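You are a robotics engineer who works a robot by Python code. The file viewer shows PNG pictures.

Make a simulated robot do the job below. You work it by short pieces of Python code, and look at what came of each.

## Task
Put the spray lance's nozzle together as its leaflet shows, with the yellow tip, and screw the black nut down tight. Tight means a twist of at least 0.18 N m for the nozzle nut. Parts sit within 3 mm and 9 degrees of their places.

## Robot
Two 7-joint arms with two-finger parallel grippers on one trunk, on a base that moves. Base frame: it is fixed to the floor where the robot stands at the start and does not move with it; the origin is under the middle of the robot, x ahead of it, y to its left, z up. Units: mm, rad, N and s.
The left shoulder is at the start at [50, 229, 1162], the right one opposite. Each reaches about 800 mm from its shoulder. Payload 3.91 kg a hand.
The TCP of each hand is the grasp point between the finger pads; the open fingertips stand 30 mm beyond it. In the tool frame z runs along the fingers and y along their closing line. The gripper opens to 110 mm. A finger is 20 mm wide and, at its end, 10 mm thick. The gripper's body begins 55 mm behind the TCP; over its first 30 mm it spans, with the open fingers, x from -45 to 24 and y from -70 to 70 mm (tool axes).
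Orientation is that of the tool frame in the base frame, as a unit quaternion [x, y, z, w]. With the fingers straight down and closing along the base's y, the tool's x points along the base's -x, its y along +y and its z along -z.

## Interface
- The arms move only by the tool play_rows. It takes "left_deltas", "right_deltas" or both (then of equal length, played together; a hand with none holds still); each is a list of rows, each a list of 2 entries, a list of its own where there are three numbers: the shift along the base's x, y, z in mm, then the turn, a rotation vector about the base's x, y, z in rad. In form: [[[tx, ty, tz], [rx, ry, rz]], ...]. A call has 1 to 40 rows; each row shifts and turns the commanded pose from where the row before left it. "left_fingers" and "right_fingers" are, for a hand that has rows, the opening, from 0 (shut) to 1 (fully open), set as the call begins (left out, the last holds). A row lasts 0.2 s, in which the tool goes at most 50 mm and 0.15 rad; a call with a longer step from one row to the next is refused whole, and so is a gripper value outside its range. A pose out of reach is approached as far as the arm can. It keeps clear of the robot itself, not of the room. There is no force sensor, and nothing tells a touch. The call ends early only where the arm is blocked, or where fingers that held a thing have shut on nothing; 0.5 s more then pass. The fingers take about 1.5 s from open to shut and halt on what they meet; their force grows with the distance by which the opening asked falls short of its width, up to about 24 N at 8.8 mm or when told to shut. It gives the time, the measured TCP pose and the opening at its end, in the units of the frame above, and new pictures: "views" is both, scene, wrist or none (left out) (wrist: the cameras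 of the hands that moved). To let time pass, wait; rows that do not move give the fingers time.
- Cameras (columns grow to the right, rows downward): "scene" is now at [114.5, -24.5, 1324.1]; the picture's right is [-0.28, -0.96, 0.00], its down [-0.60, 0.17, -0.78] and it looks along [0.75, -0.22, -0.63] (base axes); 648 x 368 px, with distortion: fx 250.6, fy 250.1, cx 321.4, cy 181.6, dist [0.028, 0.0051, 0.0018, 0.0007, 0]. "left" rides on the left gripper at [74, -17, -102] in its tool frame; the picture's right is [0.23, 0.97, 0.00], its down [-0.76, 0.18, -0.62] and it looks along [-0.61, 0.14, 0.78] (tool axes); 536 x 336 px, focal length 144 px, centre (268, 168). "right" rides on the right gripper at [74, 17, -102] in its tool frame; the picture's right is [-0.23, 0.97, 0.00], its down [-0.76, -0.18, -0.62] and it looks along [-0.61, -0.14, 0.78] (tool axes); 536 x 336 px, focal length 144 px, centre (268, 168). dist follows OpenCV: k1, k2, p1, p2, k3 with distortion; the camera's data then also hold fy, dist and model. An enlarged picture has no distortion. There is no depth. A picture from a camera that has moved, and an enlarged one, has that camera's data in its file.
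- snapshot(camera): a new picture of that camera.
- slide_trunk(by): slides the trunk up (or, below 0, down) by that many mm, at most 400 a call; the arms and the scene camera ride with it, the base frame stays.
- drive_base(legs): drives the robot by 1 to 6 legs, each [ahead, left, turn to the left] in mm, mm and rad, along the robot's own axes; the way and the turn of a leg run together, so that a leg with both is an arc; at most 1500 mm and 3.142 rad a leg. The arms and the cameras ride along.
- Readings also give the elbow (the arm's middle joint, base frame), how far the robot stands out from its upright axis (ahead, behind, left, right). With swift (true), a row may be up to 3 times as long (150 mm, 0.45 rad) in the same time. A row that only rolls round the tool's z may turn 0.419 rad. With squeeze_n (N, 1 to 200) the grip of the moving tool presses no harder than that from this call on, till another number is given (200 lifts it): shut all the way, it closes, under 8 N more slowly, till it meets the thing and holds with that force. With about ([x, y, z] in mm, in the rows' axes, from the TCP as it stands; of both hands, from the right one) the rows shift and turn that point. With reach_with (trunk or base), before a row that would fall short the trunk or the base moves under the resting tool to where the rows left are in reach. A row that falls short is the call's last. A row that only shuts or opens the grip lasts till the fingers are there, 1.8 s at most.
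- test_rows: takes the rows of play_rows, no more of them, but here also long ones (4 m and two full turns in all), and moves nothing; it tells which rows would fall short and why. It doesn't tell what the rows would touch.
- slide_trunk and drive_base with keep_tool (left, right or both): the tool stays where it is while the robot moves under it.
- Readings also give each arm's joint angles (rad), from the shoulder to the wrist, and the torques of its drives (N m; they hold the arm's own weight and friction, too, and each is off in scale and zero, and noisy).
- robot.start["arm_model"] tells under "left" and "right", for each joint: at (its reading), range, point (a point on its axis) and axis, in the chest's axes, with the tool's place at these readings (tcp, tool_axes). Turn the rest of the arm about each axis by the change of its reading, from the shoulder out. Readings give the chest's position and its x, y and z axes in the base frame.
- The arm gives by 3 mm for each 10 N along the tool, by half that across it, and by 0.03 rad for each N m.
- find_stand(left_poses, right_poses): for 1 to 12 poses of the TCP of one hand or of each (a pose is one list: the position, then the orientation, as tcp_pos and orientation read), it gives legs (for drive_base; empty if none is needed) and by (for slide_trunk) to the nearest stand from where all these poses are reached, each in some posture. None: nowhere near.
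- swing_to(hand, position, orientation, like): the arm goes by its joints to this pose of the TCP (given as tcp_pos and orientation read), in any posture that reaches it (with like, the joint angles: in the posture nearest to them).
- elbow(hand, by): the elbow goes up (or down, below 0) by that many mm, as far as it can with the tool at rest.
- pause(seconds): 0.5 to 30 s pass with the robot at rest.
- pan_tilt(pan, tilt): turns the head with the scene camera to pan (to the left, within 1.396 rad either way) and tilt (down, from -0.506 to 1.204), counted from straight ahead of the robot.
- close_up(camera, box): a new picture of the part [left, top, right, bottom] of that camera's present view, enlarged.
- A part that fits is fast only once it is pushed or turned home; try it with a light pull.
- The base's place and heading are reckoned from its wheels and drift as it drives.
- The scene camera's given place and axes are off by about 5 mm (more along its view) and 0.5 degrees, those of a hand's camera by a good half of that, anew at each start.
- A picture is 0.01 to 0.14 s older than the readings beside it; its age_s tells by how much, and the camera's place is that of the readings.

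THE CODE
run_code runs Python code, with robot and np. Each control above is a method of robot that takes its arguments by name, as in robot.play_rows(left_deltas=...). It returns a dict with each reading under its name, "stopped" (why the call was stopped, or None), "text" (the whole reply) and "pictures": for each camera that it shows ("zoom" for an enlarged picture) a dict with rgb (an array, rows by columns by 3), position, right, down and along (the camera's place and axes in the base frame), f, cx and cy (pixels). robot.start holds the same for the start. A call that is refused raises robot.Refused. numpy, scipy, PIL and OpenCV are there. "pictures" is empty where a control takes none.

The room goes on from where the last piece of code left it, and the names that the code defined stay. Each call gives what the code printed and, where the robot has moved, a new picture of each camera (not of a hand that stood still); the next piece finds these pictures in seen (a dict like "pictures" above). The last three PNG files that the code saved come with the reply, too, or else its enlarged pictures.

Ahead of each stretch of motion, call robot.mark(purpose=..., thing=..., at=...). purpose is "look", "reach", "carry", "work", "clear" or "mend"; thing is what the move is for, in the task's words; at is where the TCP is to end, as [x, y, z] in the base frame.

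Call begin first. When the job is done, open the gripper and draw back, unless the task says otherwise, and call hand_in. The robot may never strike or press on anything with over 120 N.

Request:
begin()

```text
The code runs in /workdir/runs/start0.
time: 0.0
left_tcp_pos: [520.5, 153.9, 1177.6]
left_orientation: [0.0, 1.0, 0.0, 0.0]
left_gripper_width: 110.2
left_joint angles: [1.943, 0.466, -1.499, 1.244, 1.819, -1.897, 0.831]
left_joint torques: [15.05, 0.33, 4.7, -0.2, 0.03, 0.13, -0.16]
left_elbow: [317.4, 352.0, 1267.4]
right_tcp_pos: [314.4, -158.2, 1216.7]
right_orientation: [-0.001, 1.0, 0.0, 0.001]
right_gripper_width: 109.9
right_joint angles: [1.998, 0.733, -1.185, 1.984, -0.955, 2.011, -1.684]
right_joint torques: [9.21, -2.06, 4.98, -3.9, 0.21, 0.03, 0.07]
right_elbow: [269.7, -422.9, 1269.8]
trunk travel left (down, up): [-382.0, 121.0]
robot x, y, heading: [0.6, -3.4, -0.002]
stands out: [569.0, 295.0, 415.0, 490.0]
chest position: [-0.1, 0.2, 1162.1]
chest axes: [[1.0, 0.0, 0.0], [0.0, 1.0, 0.0], [0.0, 0.0, 1.0]]
head pan, tilt: [-0.279, 0.675]
at 0 s; pictures: scene, right, left
```

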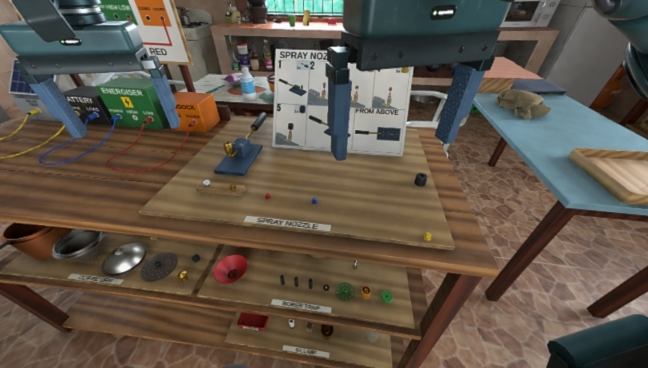

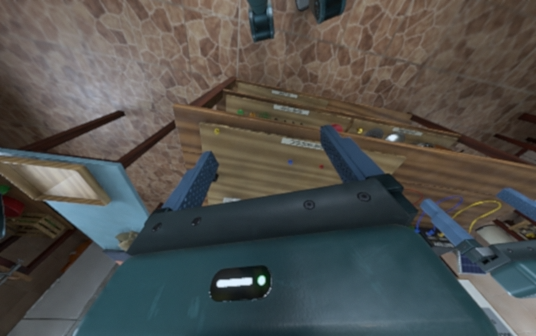

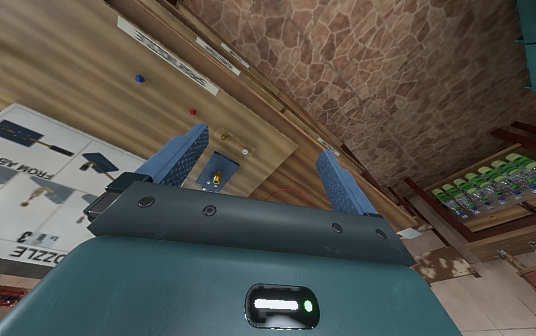

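```python
from PIL import Image
import cv2
print(robot.start.keys())
print(robot.start['arm_model'])
for k,v in robot.start['pictures'].items():
    print(k,{a:(b if a!='rgb' else b.shape) for a,b in v.items()})
def cu(cam,box,name=None):
    r=robot.close_up(camera=cam,box=box)
    p=r['pictures']['zoom']
    if name: Image.fromarray(p['rgb']).save(name)
    return p
z1=cu('scene',[265,40,425,165],'a.png')
z2=cu('scene',[185,100,295,210],'b.png')
z3=cu('left',[0,90,160,260],'c.png')
print({a:(b if a!='rgb' else b.shape) for a,b in z1.items()})
```

```text
dict_keys(['stopped', 'text', 'time', 'left_tcp_pos', 'left_orientation', 'left_gripper_width', 'left_joint angles', 'left_joint torques', 'left_elbow', 'right_tcp_pos', 'right_orientation', 'right_gripper_width', 'right_joint angles', 'right_joint torques', 'right_elbow', 'trunk travel left (down, up)', 'robot x, y, heading', 'stands out', 'chest position', 'chest axes', 'head pan, tilt', 'pictures', 'arm_model'])
{'left': {'at': [1.94168, 0.46583, -1.49854, 1.24372, 1.81933, -1.89805, 0.83165], 'range': [[-1.15192, 2.96706], [-0.40143, 2.56563], [-2.56563, 2.56563], [0.03491, 2.51327], [-2.86234, 2.86234], [-2.00713, 2.00713], [-3.00197, 3.00197]], 'point': [[50.0, 164.6, 0.0], [50.0, 229.0, 0.0], [127.4, 270.8, 30.1], [316.0, 350.4, 105.0], [390.5, 297.5, 140.5], [520.6, 154.7, 206.1], [520.6, 154.7, 151.1]], 'axis': [[0.0, -1.0, 0.0], [-0.3625, 0.0, 0.932], [-0.8327, -0.4491, -0.3239], [0.3917, -0.0645, -0.9178], [-0.638, 0.6997, -0.3215], [-0.7389, -0.6738, 0.0001], [0.0, 0.0001, 1.0]], 'slides': [False, False, False, False, False, False, False], 'tcp': [520.6, 154.7, 16.1], 'tool_axes': [[-1.0, -0.0002, 0.0], [-0.0002, 1.0, -0.0001], [0.0, -0.0001, -1.0]]}, 'right': {'at': [1.9984, 0.73356, -1.18525, 1.98496, -0.95539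, 2.00992, -1.68372], 'range': [[-1.15192, 2.96706], [-0.40143, 2.56563], [-2.56563, 2.56563], [0.03491, 2.51327], [-2.86234, 2.86234], [-2.00713, 2.00713], [-3.00197, 3.00197]], 'point': [[50.0, -164.6, 0.0], [50.0, -229.0, 0.0], [112.9, -291.3, 28.6], [267.7, -422.8, 107.5], [293.2, -343.2, 158.7], [314.0, -159.7, 245.4], [314.0, -159.7, 190.4]], 'axis': [[0.0, -1.0, 0.0], [0.4147, 0.0, -0.9099], [0.6759, -0.6695, 0.3081], [-0.6134, -0.2794, 0.7387], [0.102, 0.8995, 0.4249], [-0.9936, 0.113, -0.0008], [0.0008, -0.0004, -1.0]], 'slides': [False, False, False, False, False, False, False], 'tcp': [314.1, -159.7, 55.4], 'tool_axes': [[-1.0, 0.0003, -0.0008], [0.0003, 1.0, -0.0004], [0.0008, -0.0004, -1.0]]}}
scene {'position': array([ 114.5,  -24.5, 1324.1]), 'right': array([-0.2761, -0.9611,  0.    ]), 'down': array([-0.6009,  0.1726, -0.7805]), 'along': array([ 0.7501, -0.2155, -0.6252]), 'f': 250.6, 'cx': 321.4, 'cy': 181.6, 'fy': 250.1, 'dist': array([0.028 , 0.0051, 0.0018, 0.0007, 0.    ]), 'model': 'radial', 'age_s': 0.043, 'rgb': (368, 648, 3)}
right {'position': array([ 241.8, -142. , 1318.9]), 'right': array([ 2.264e-01,  9.741e-01, -4.000e-04]), 'down': array([ 0.7615, -0.1768,  0.6236]), 'along': array([ 0.6074, -0.1415, -0.7817]), 'f': 144.4, 'cx': 268.0, 'cy': 168.0, 'age_s': 0.048, 'rgb': (336, 536, 3)}
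left {'position': array([ 447.3,  137.2, 1280.8]), 'right': array([-0.2269,  0.9739, -0.0014]), 'down': array([0.7622, 0.1784, 0.6223]), 'along': array([ 0.6063,  0.1402, -0.7828]), 'f': 144.4, 'cx': 268.0, 'cy': 168.0, 'age_s': 0.018, 'rgb': (336, 536, 3)}
{'position': array([ 114.5,  -24.5, 1324.1]), 'right': array([-0.2761, -0.9611,  0.    ]), 'down': array([-0.6009,  0.1726, -0.7805]), 'along': array([ 0.7501, -0.2155, -0.6252]), 'f': 750.1, 'cx': 254.1, 'cy': 421.7, 'age_s': 0.043, 'rgb': (372, 648, 3)}
at 0 s; pictures: a.png, b.png, c.png
```

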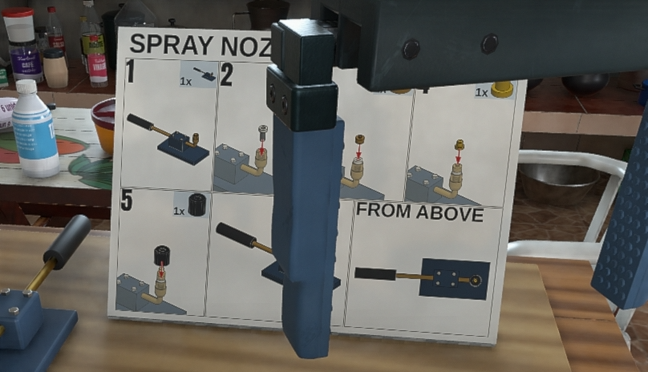

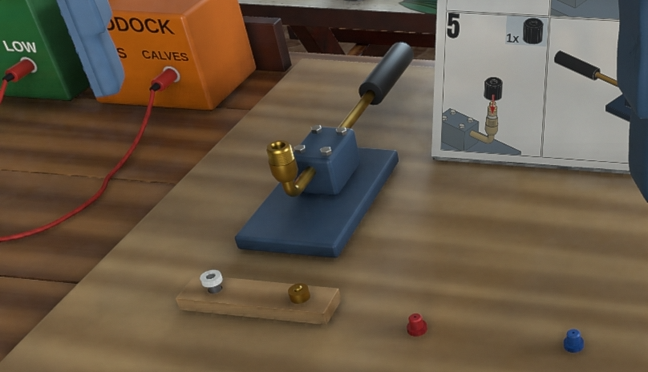

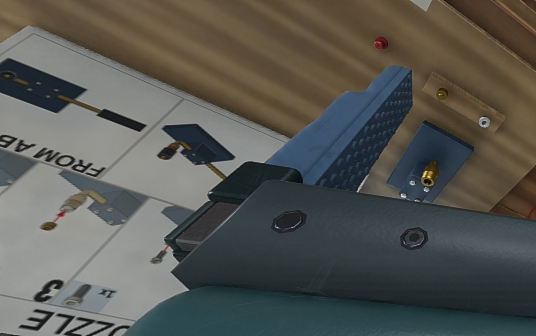

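```python
def up(p,name,s=2):
    im=Image.fromarray(p['rgb']); im.resize((im.width*s,im.height*s),Image.LANCZOS).save(name)
z1=cu('scene',[290,55,380,110]);up(z1,'a.png')
z2=cu('scene',[340,55,430,110]);up(z2,'b.png')
z3=cu('left',[0,160,100,260]);up(z3,'c.png')
```

```text
at 0 s; pictures: a.png, b.png, c.png
```

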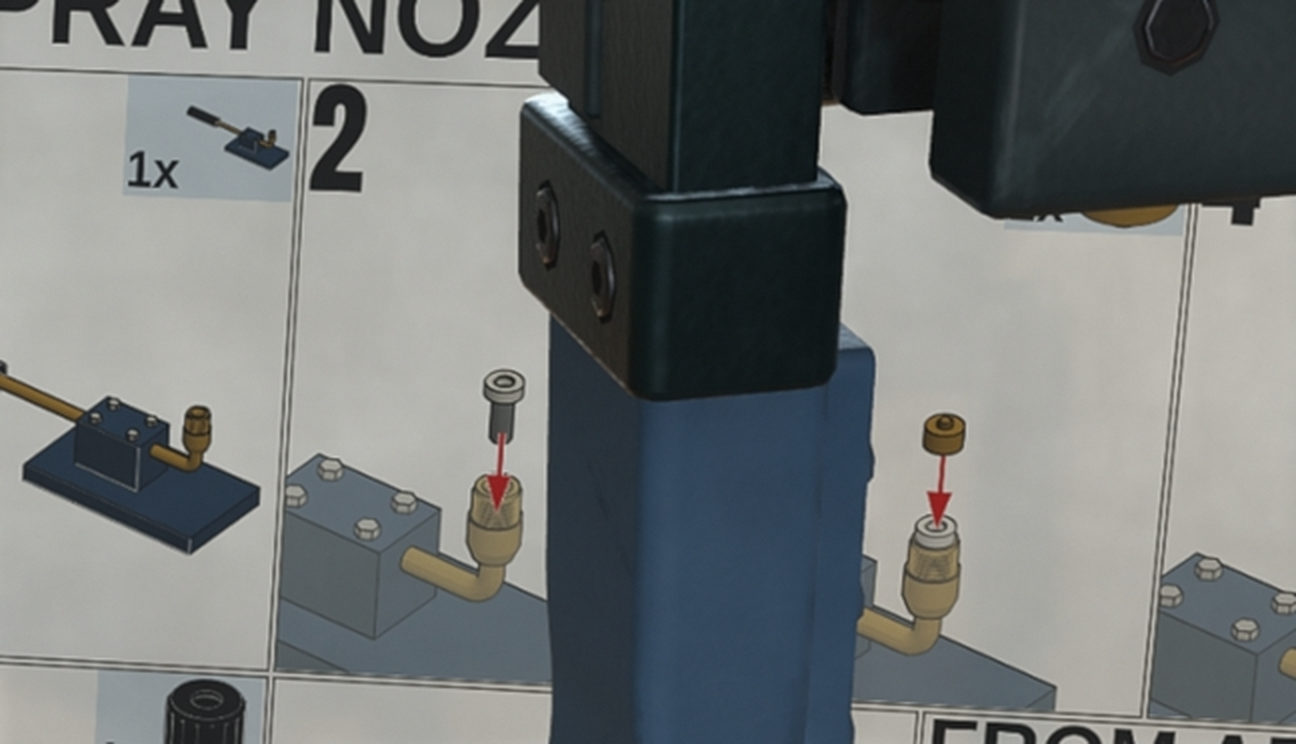

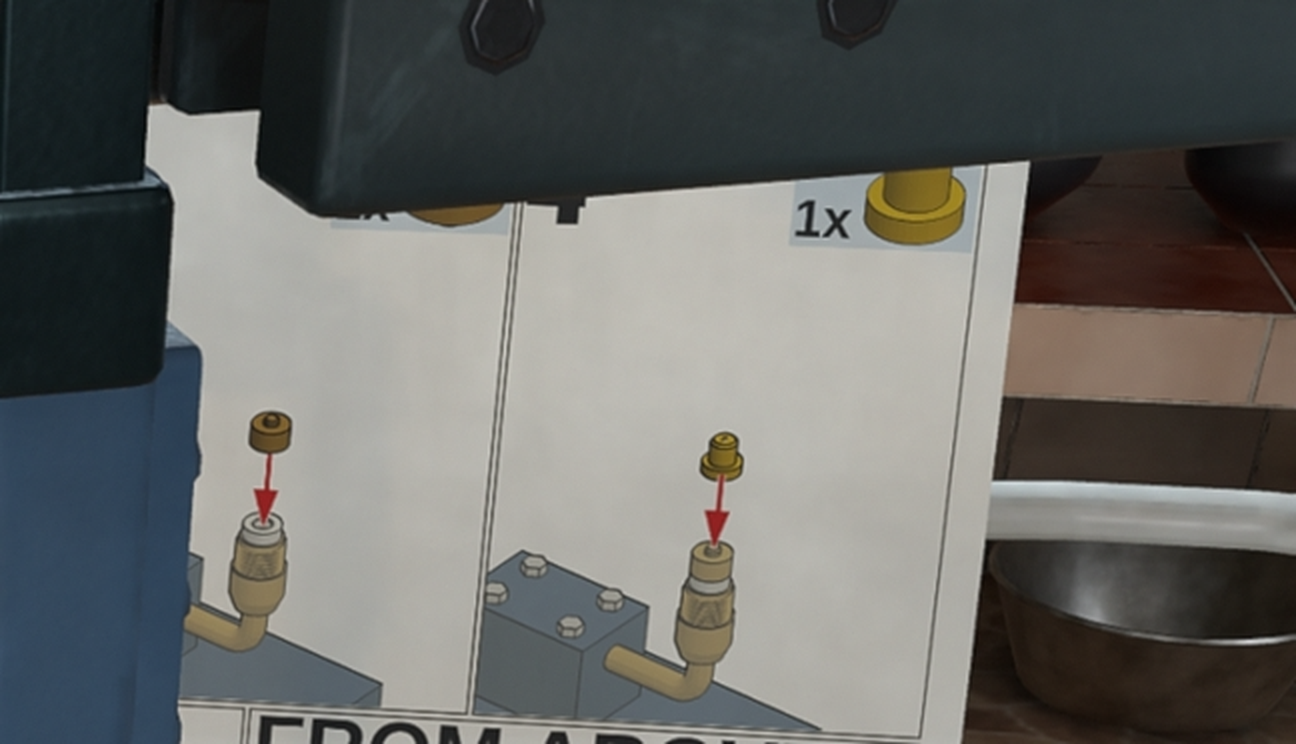

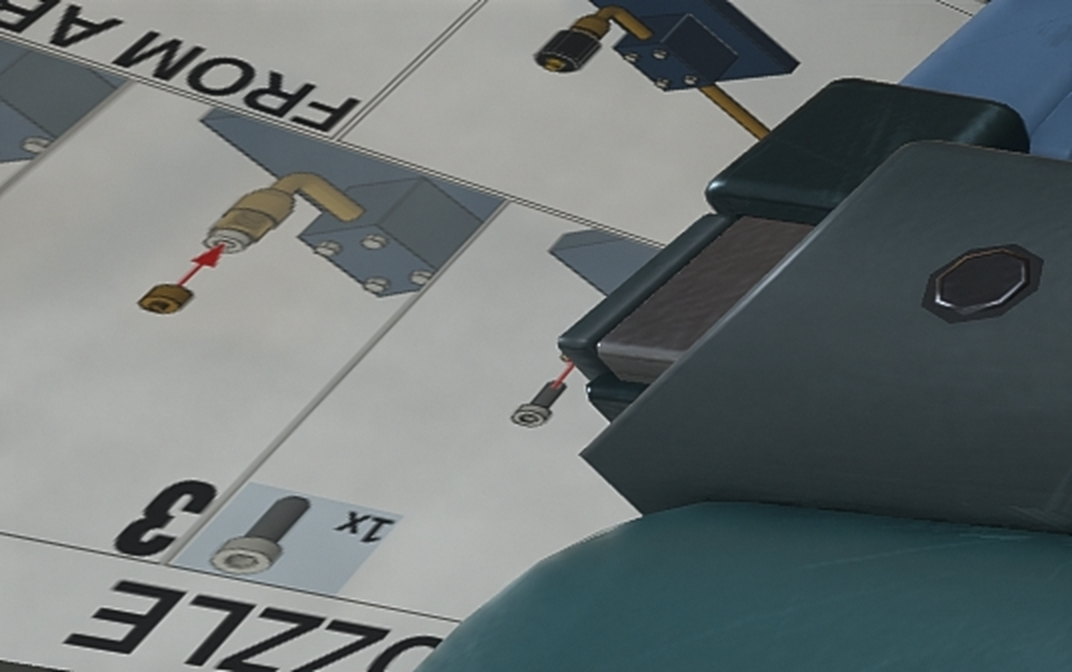

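```python
zA=cu('scene',[190,168,270,208]);up(zA,'a.png')
zB=cu('scene',[200,125,280,175]);up(zB,'b.png')
zC=cu('left',[195,120,265,190]);up(zC,'c.png')
for z in (zA,zB,zC): print(z['f'],z['cx'],z['cy'],z['rgb'].shape)
```

```text
2049.9 1067.6 133.9 (372, 648, 3)
1861.0 925.8 421.0 (372, 648, 3)
693.0 450.4 230.4 (336, 536, 3)
at 0 s; pictures: a.png, b.png, c.png
```

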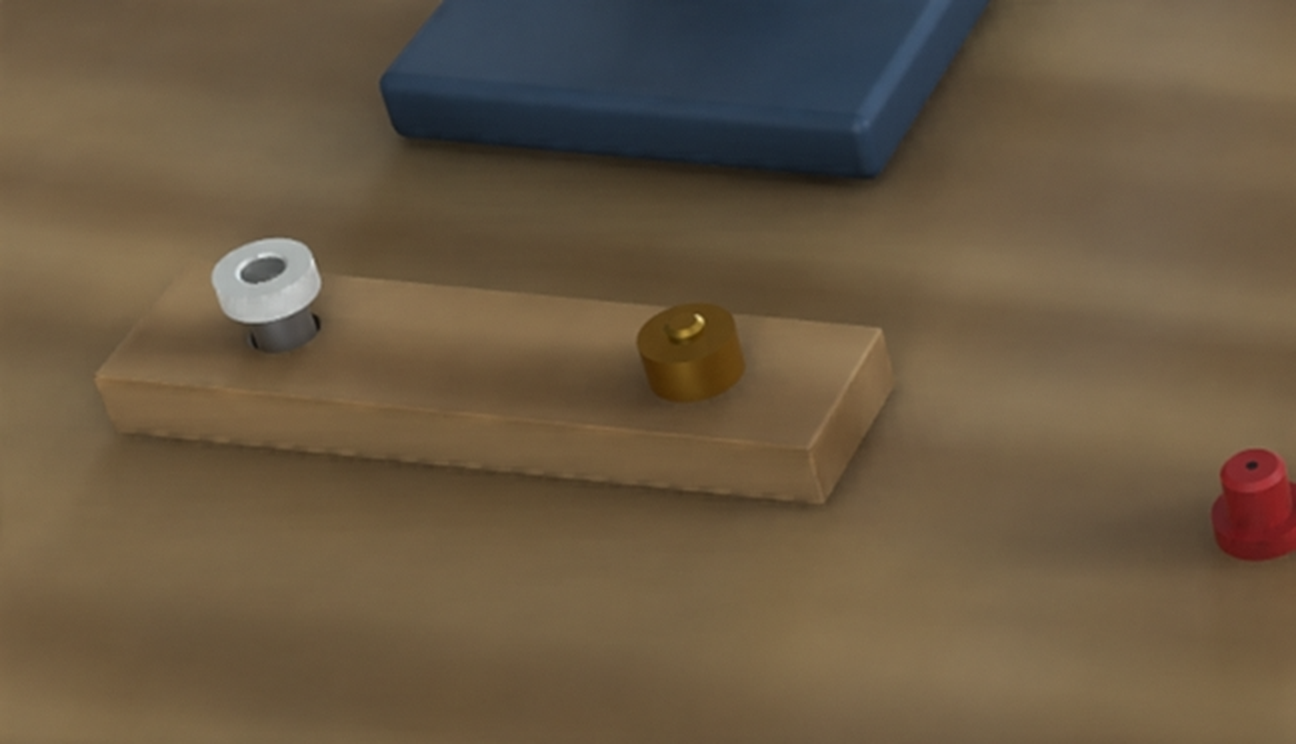

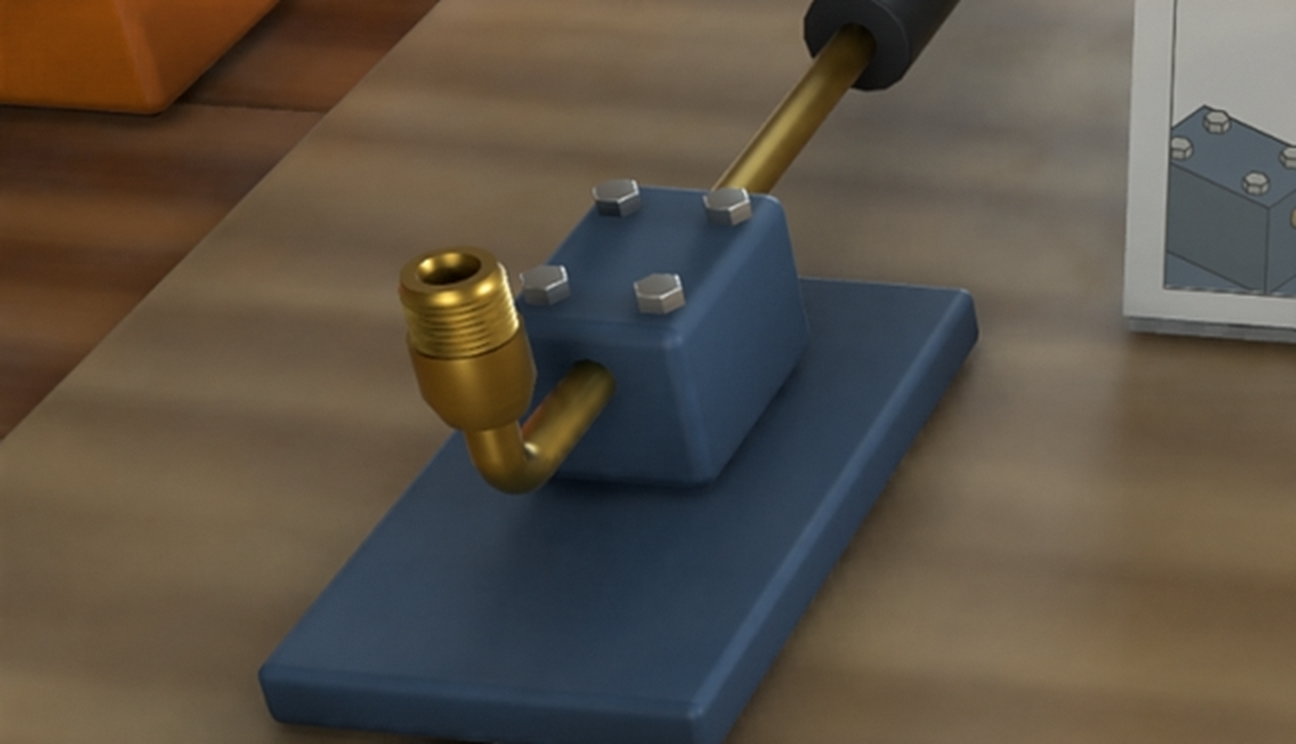

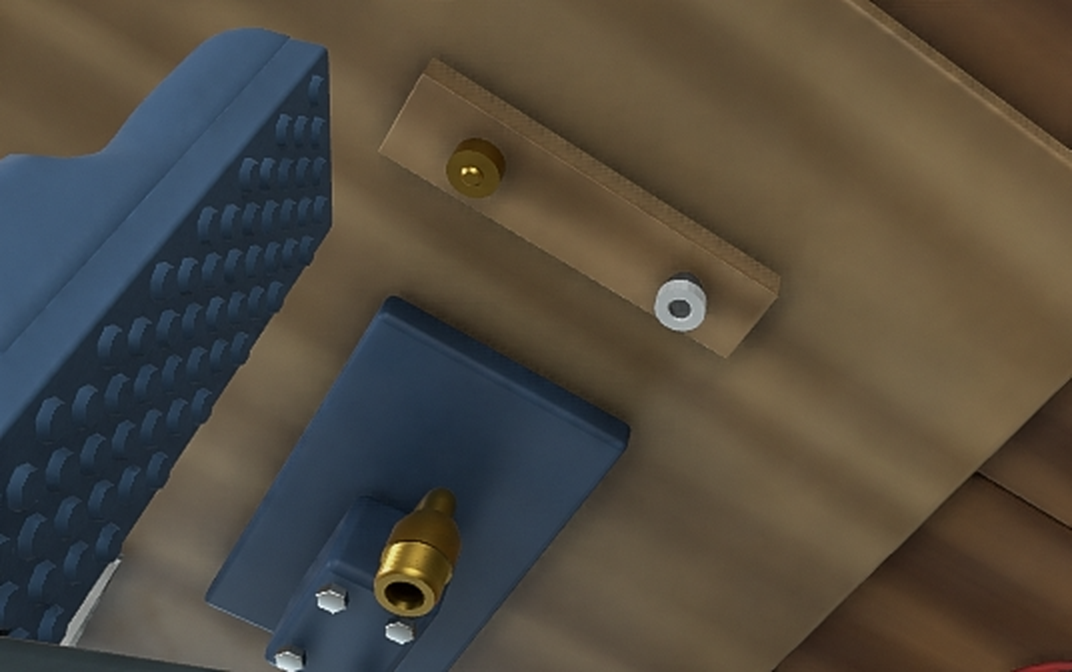

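```python
def ray(p,u,v):
    x=(u-p['cx'])/p['f']; y=(v-p['cy'])/p.get('fy',p['f'])
    if 'dist' in p:
        K=np.array([[p['f'],0,p['cx']],[0,p['fy'],p['cy']],[0,0,1]])
        x,y=cv2.undistortPoints(np.array([[[u,v]]],float),K,np.array(p['dist'])).ravel()
    d=np.array(p['right'])*x+np.array(p['down'])*y+np.array(p['along'])
    return np.array(p['position'],float),d/np.linalg.norm(d)
def ray2(p,U,V,s=2): return ray(p,(U+.5)/s-.5,(V+.5)/s-.5)
def tri(rs):
    A=np.zeros((3,3));b=np.zeros(3)
    for o,d in rs:
        M=np.eye(3)-np.outer(d,d);A+=M;b+=M@o
    X=np.linalg.solve(A,b)
    return X.round(1),[round(float(np.linalg.norm(np.cross(X-o,d))),2) for o,d in rs]
def onz(r,z):
    o,d=r; return o+d*(z-o[2])/d[2]
def proj(p,X):
    d=np.array(X,float)-p['position']
    z=d@p['along']
    x=(d@p['right'])/z;y=(d@p['down'])/z
    if 'dist' in p:
        k1,k2,p1,p2,k3=p['dist'];r2=x*x+y*y
        x,y=x*(1+k1*r2+k2*r2*r2)+2*p1*x*y+p2*(r2+2*x*x), y*(1+k1*r2+k2*r2*r2)+p1*(r2+2*y*y)+2*p2*x*y
    return np.stack([p['cx']+p['f']*x,p['cy']+p.get('fy',p['f'])*y],-1)
print('filter top',tri([ray2(zA,263,267),ray2(zC,680,308)]))
print('core pin',tri([ray2(zA,685,322),ray2(zC,472,176)]))
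print('lance top',tri([ray2(zB,449,268),ray2(zC,405,594)]))
print('rack c1',tri([ray2(zA,809,447),ray2(zC,424,72)]))
print('rack c2',tri([ray2(zA,880,328),ray2(zC,379,150)]))
print('rack c3',tri([ray2(zA,97,376),ray2(zC,778,294)]))
print('bolt',tri([ray2(zB,658,285),ray2(zC,331,601)]))
zD=cu('scene',[385,160,465,205]);up(zD,'a.png')
zE=cu('scene',[395,215,465,255]);up(zE,'b.png')
zF=cu('right',[180,110,260,200]);up(zF,'c.png')
```

```text
filter top (array([687. , 121.8, 915.6]), [0.39, 0.39])
core pin (array([656.7,  57.4, 913.9]), [0.02, 0.02])
lance top (array([765.4,  57.6, 977.8]), [0.74, 0.74])
rack c1 (array([632. ,  40.9, 904.7]), [0.15, 0.15])
rack c2 (array([659.4,  28.8, 904.6]), [0.52, 0.52])
rack c3 (array([683.9, 150.7, 901.8]), [0.78, 0.78])
bolt (array([808.5,  24.9, 945.1]), [0.99, 0.99])
at 0 s; pictures: a.png, b.png, c.png
```

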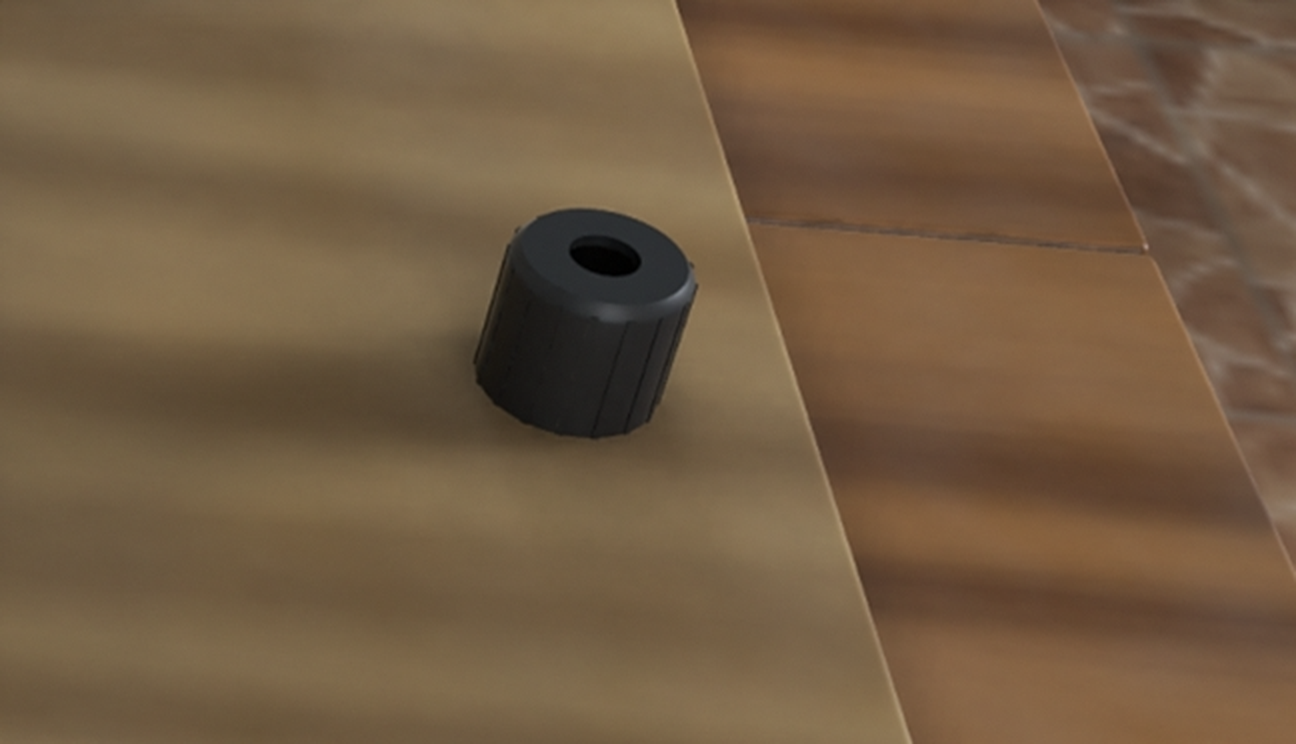

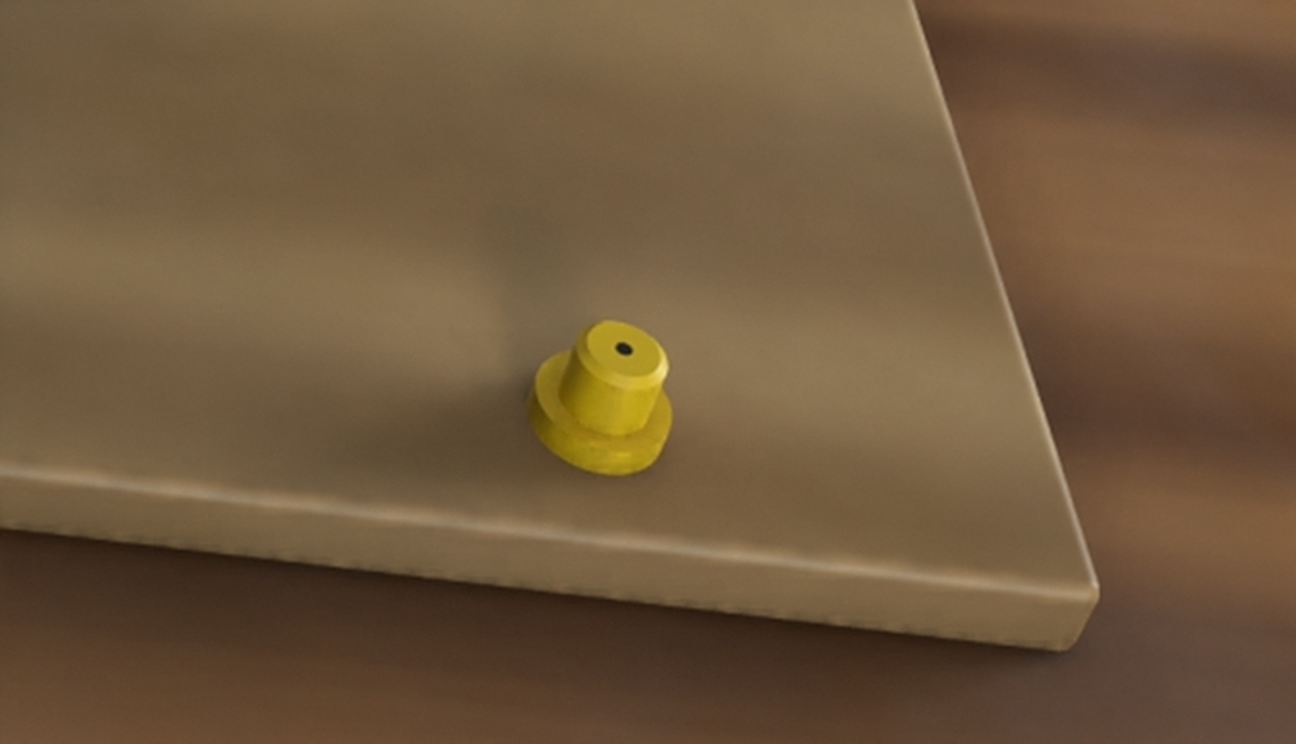

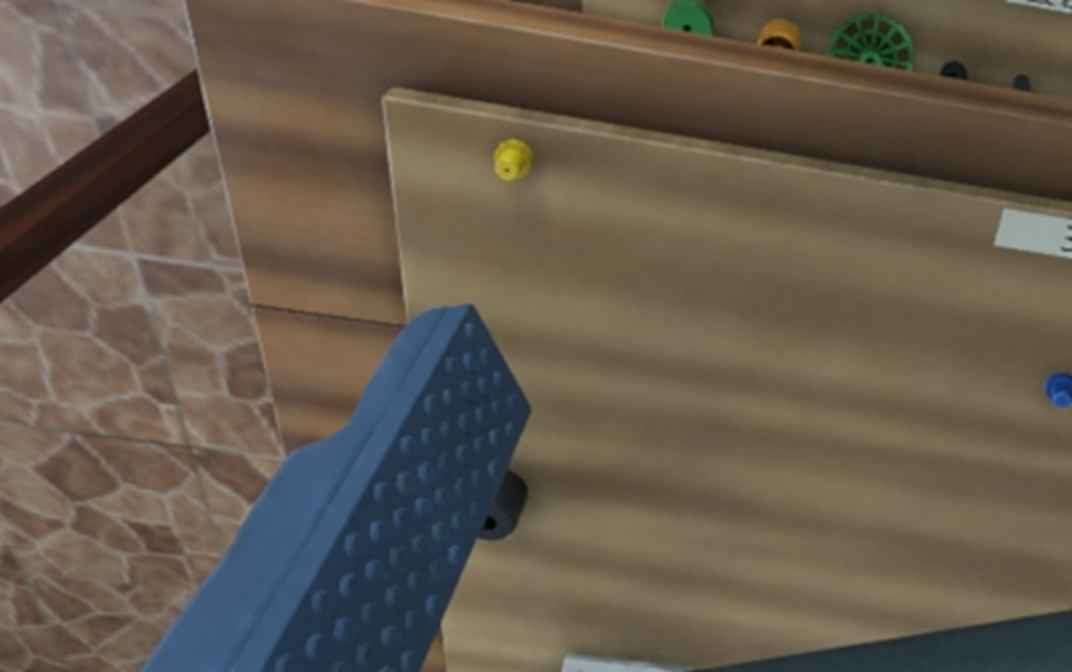

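```python
print('tip top',tri([ray2(zE,624,348),ray2(zF,507,170)]))
print('board corner',tri([ray2(zE,1097,592),ray2(zF,385,97)]))
print('nut',tri([ray2(zD,605,256),ray2(zF,487,522)]))
zG=cu('scene',[255,180,335,225]);up(zG,'a.png')
zH=cu('left',[125,60,205,125]);up(zH,'b.png')
zI=cu('right',[275,140,345,185]);up(zI,'c.png')
```

```text
tip top (array([ 398.3, -350.3,  886.9]), [0.99, 0.99])
board corner (array([ 361.7, -394.2,  870.5]), [1.14, 1.14])
nut (array([ 573.9, -444.2,  901. ]), [2.98, 2.98])
at 0 s; pictures: a.png, b.png, c.png
```

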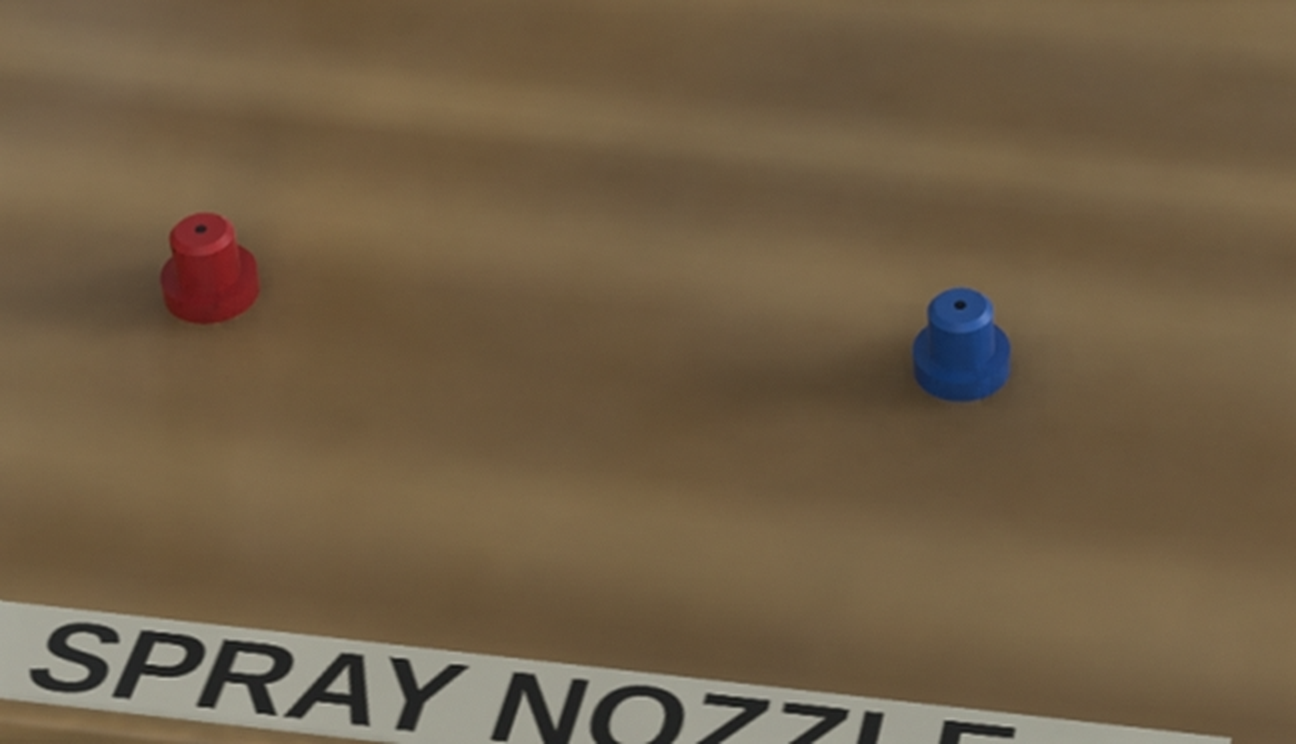

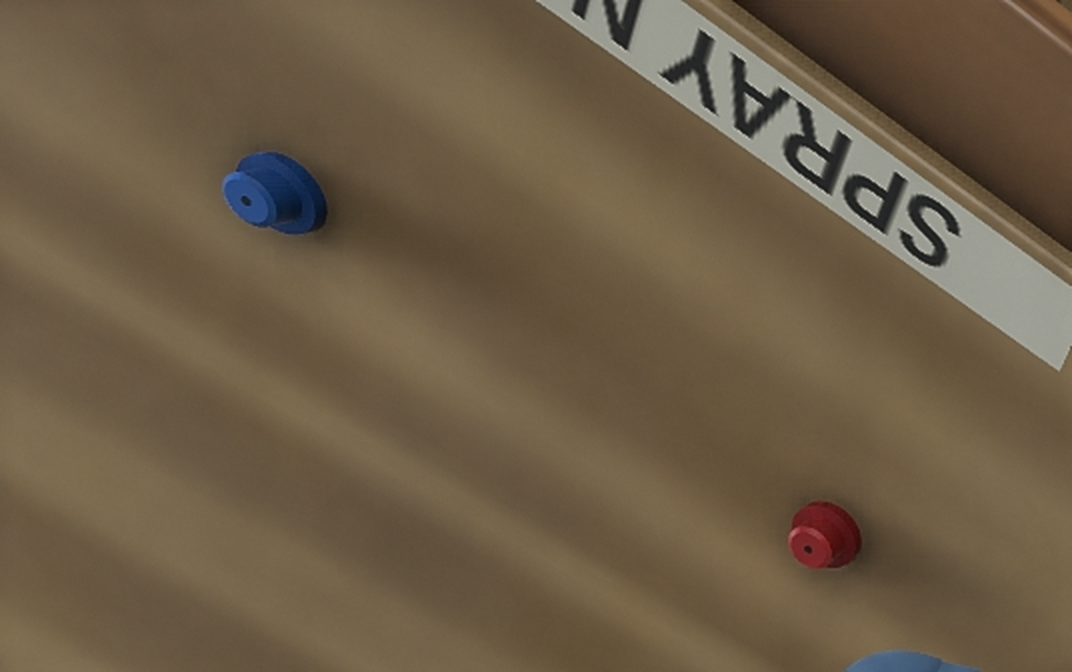

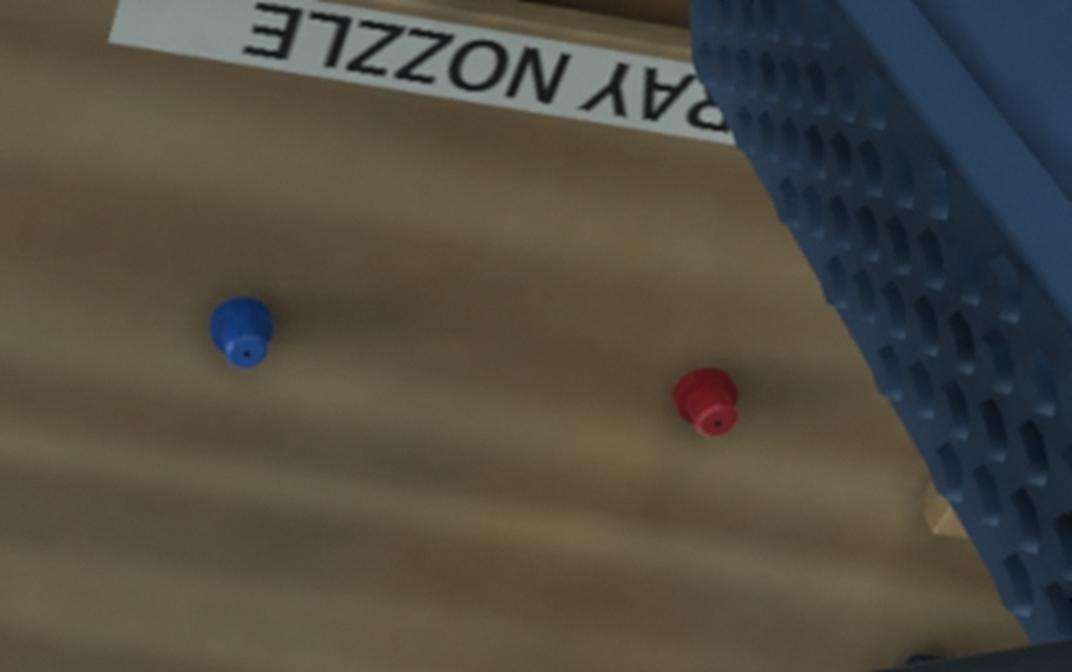

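```python
R=[ray2(zG,201,229.5),ray2(zH,808,549),ray2(zI,717.5,423.5)]
B=[ray2(zG,960,305),ray2(zH,246,201),ray2(zI,247,353.5)]
for n,Q in (('red',R),('blue',B)):
    print(n,tri(Q),tri(Q[:2]),tri(Q[1:]),tri([Q[0],Q[2]]))
from scipy.spatial.transform import Rotation as Rot
def qdown(yaw): return (Rot.from_euler('z',yaw)*Rot.from_quat([0,1,0,0])).as_quat().round(4).tolist()
L=[[687,122,935]+qdown(-0.44),[657,57,935]+qdown(-0.44),[765,58,1010]+qdown(-0.44),[765,58,1060]+qdown(-0.44)]
Rr=[[398,-350,925]+qdown(0),[570,-440,930]+qdown(0),[765,58,1010]+qdown(0),[765,58,1070]+qdown(0)]
print(robot.find_stand(left_poses=L,right_poses=Rr)['text'])
print(robot.find_stand(left_poses=L)['text'])
print(robot.find_stand(right_poses=Rr+L)['text'])
```

```text
red (array([606.6, -24.9, 907.8]), [1.2, 0.91, 0.68]) (array([607. , -25.4, 906.7]), [0.94, 0.94]) (array([606.3, -24.9, 909.4]), [0.28, 0.28]) (array([608.6, -24.3, 905.4]), [0.76, 0.76])
blue (array([ 556.8, -133.8,  909.6]), [2.19, 1.14, 1.46]) (array([ 556.6, -134.2,  908.6]), [1.56, 1.56]) (array([ 556.7, -133.6,  911.9]), [0.17, 0.17]) (array([ 563.9, -134.2,  901.3]), [1.17, 1.17])
legs: [[225.0, 150.0, 0.0], [0.0, 0.0, -0.262]]
by: 100.0
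legs: [[150.0, 0.0, 0.0], [0.0, 0.0, -0.524]]
by: 0.0
legs: [[225.0, 150.0, 0.0], [0.0, 0.0, 0.262]]
by: 0.0
at 0 s; pictures: scene
```

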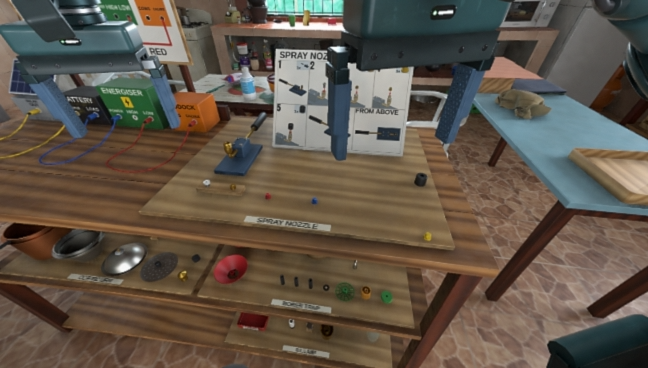

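```python
S0=robot.start['pictures']['scene'];R0=robot.start['pictures']['right'];L0=robot.start['pictures']['left']
up(S0,'a.png');up(R0,'b.png')
zJ=cu('right',[200,0,380,110]);up(zJ,'c.png')
th=-0.44
def ds(P): return np.round([P[0]*np.cos(th)+P[1]*np.sin(th),-P[0]*np.sin(th)+P[1]*np.cos(th)],0)
for n,(u,v,z) in dict(e1=(0,209,884),e2=(498,269,884),b1=(139,212,894),b2=(455,247,894),l1=(274,148,894),l2=(403,156,894)).items():
    P=onz(ray(S0,u,v),z);print(n,P.round(),ds(P))
P=onz(ray2(zE,624,348),910);print('tip',P,ds(P))
P=onz(ray2(zD,605,256),925);print('nut',P,ds(P))
```

```text
e1 [755. 584. 884.] [435. 850.]
e2 [ 289. -429.  884.] [ 445. -265.]
b1 [640. 272. 894.] [463. 518.]
b2 [ 349. -377.  894.] [ 476. -193.]
l1 [844. -72. 894.] [794. 295.]
l2 [ 684. -454.  894.] [ 812. -120.]
tip [ 382.76120494 -333.8967783   910.        ] [ 489. -139.]
nut [ 545.68025668 -422.20446977  925.        ] [ 674. -150.]
at 0 s; pictures: a.png, b.png, c.png
```

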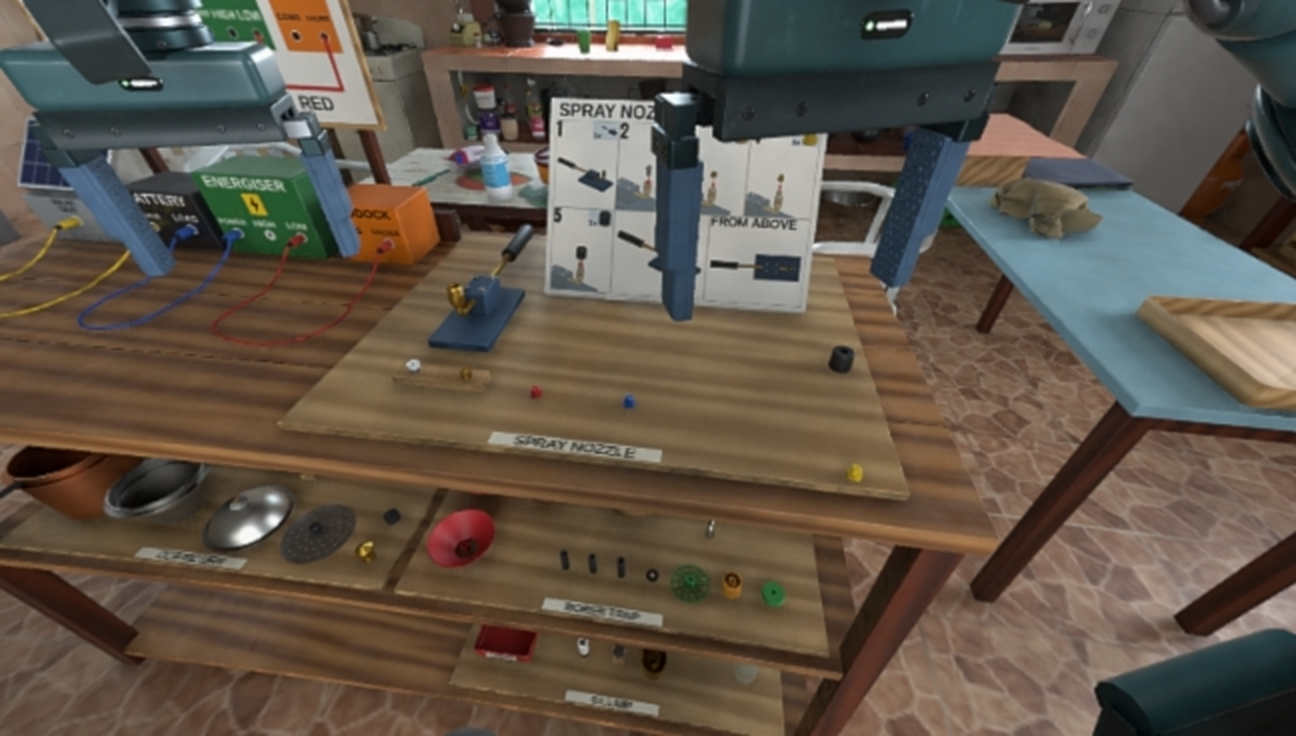

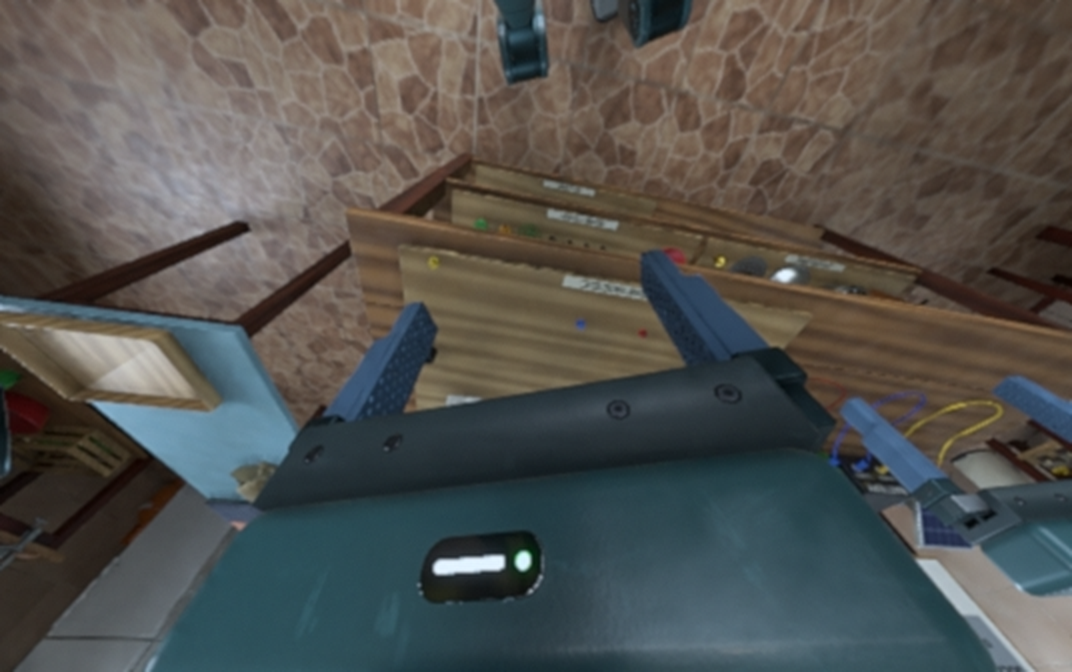

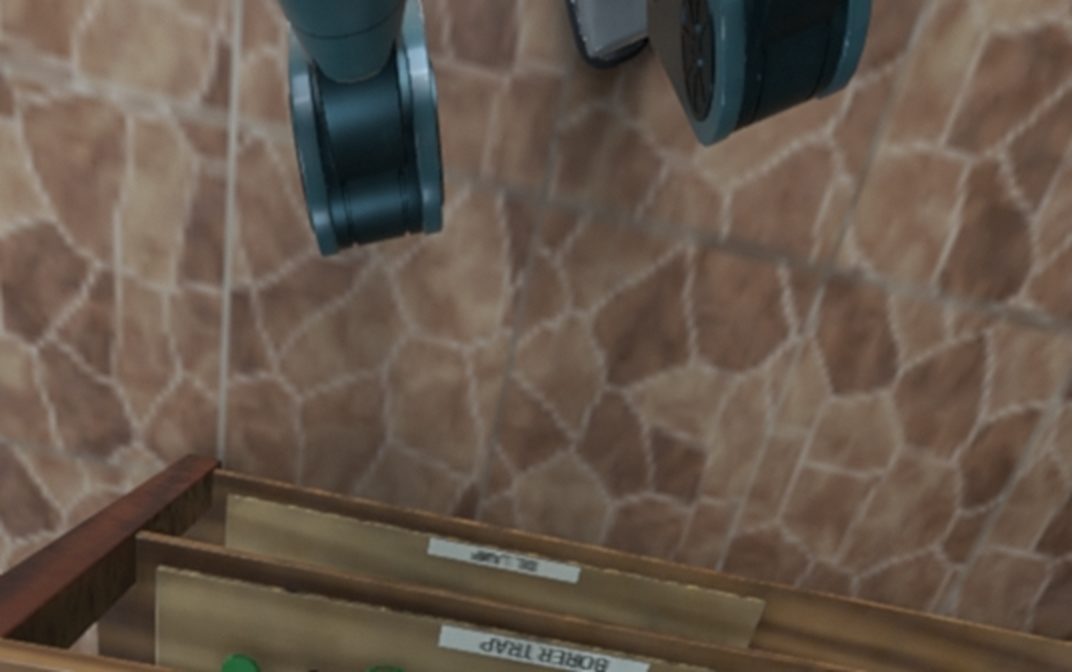

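```python
def show(r):
    print(r['text'])
goal=np.array([264.,256.]);turn=-0.45
c,s=np.cos(-turn/2),np.sin(-turn/2)
v=np.array([[c,-s],[s,c]])@goal/(np.sin(turn/2)/(turn/2))
print(v)
c,s=np.cos(turn),np.sin(turn)
at=goal+np.array([[c,-s],[s,c]])@np.array([520.5,153.9])
robot.mark(purpose='reach',thing='nozzle filter',at=[float(at[0]),float(at[1]),1178.])
r=robot.drive_base(legs=[[float(v[0]),float(v[1]),turn]]);show(r);last=r
```

```text
[201.92989151 311.06534935]
time: 3.5
left_tcp_pos: [801.0, 183.3, 1177.8]
left_orientation: [0.212, 0.977, 0.0, 0.0]
left_gripper_width: 110.2
left_joint angles: [1.943, 0.466, -1.499, 1.244, 1.819, -1.897, 0.833]
left_joint torques: [14.96, 0.7, 4.56, -0.11, 0.0, 0.12, -0.15]
left_elbow: [700.9, 445.0, 1265.0]
right_tcp_pos: [483.0, -18.7, 1218.0]
right_orientation: [0.211, 0.977, 0.001, 0.0]
right_gripper_width: 109.9
right_joint angles: [1.998, 0.733, -1.185, 1.984, -0.955, 2.011, -1.684]
right_joint torques: [8.73, -1.79, 4.65, -3.58, 0.18, 0.01, 0.05]
right_elbow: [330.1, -240.6, 1270.2]
trunk travel left (down, up): [-382.0, 121.0]
robot x, y, heading: [261.4, 257.0, -0.424]
stands out: [569.0, 295.0, 416.0, 490.0]
chest position: [262.2, 255.8, 1161.5]
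chest axes: [[0.9107, -0.4131, -0.0002], [0.4131, 0.9107, -0.0002], [0.0003, 0.0001, 1.0]]
head pan, tilt: [-0.279, 0.675]
at 4 s; pictures: scene, right, left
```

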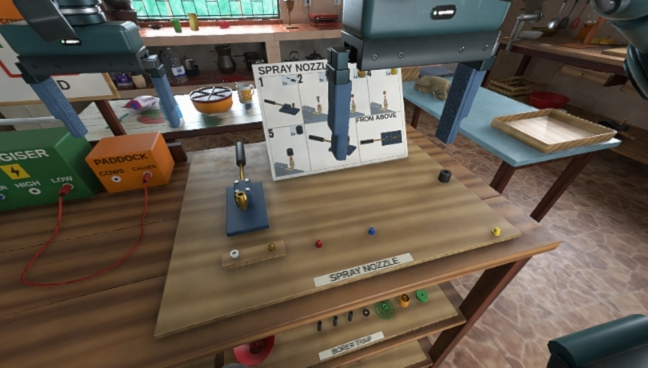

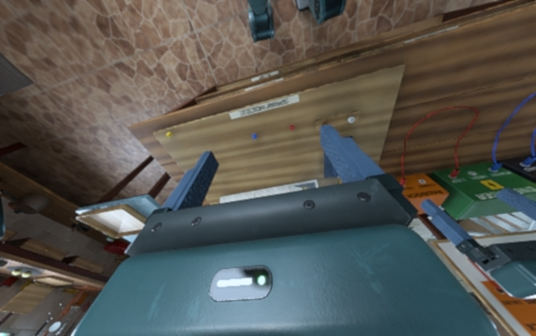

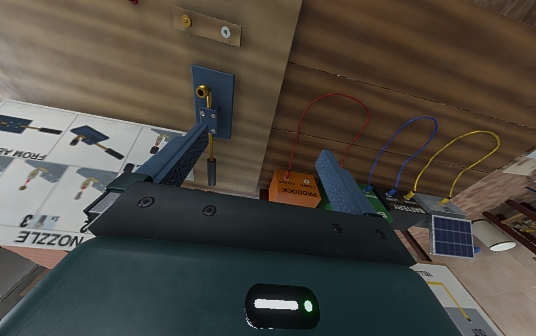

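```python
def zoomat(cam,X,k=6,base=None):
    p=base or robot.snapshot(camera=cam)['pictures'][cam]
    u,v=proj(p,X);H,W=p['rgb'].shape[:2]
    w,h=W/k/2,H/k/2
    u=min(max(u,w),W-w);v=min(max(v,h),H-h)
    z=cu(cam,[float(u-w),float(v-h),float(u+w),float(v+h)]);z['cam']=cam
    return z
for z,c in ((zA,'scene'),(zB,'scene'),(zC,'left'),(zD,'scene'),(zE,'scene'),(zF,'right'),(zG,'scene'),(zH,'left'),(zI,'right')): z['cam']=c
s1=zoomat('scene',[672,90,914]);up(s1,'a.png')
s2=zoomat('scene',[765,58,975]);up(s2,'b.png')
l1=zoomat('left',[672,90,914]);up(l1,'c.png')
for z in (s1,s2,l1): print(z['f'],z['cx'],z['cy'],z['position'])
```

```text
1514.6 725.8 -216.6 [ 357.3  186.5 1324.1]
1516.9 803.4 110.2 [ 357.3  186.5 1324.1]
866.2 637.9 992.4 [ 726.   194.8 1279.6]
at 4 s; pictures: a.png, b.png, c.png
```

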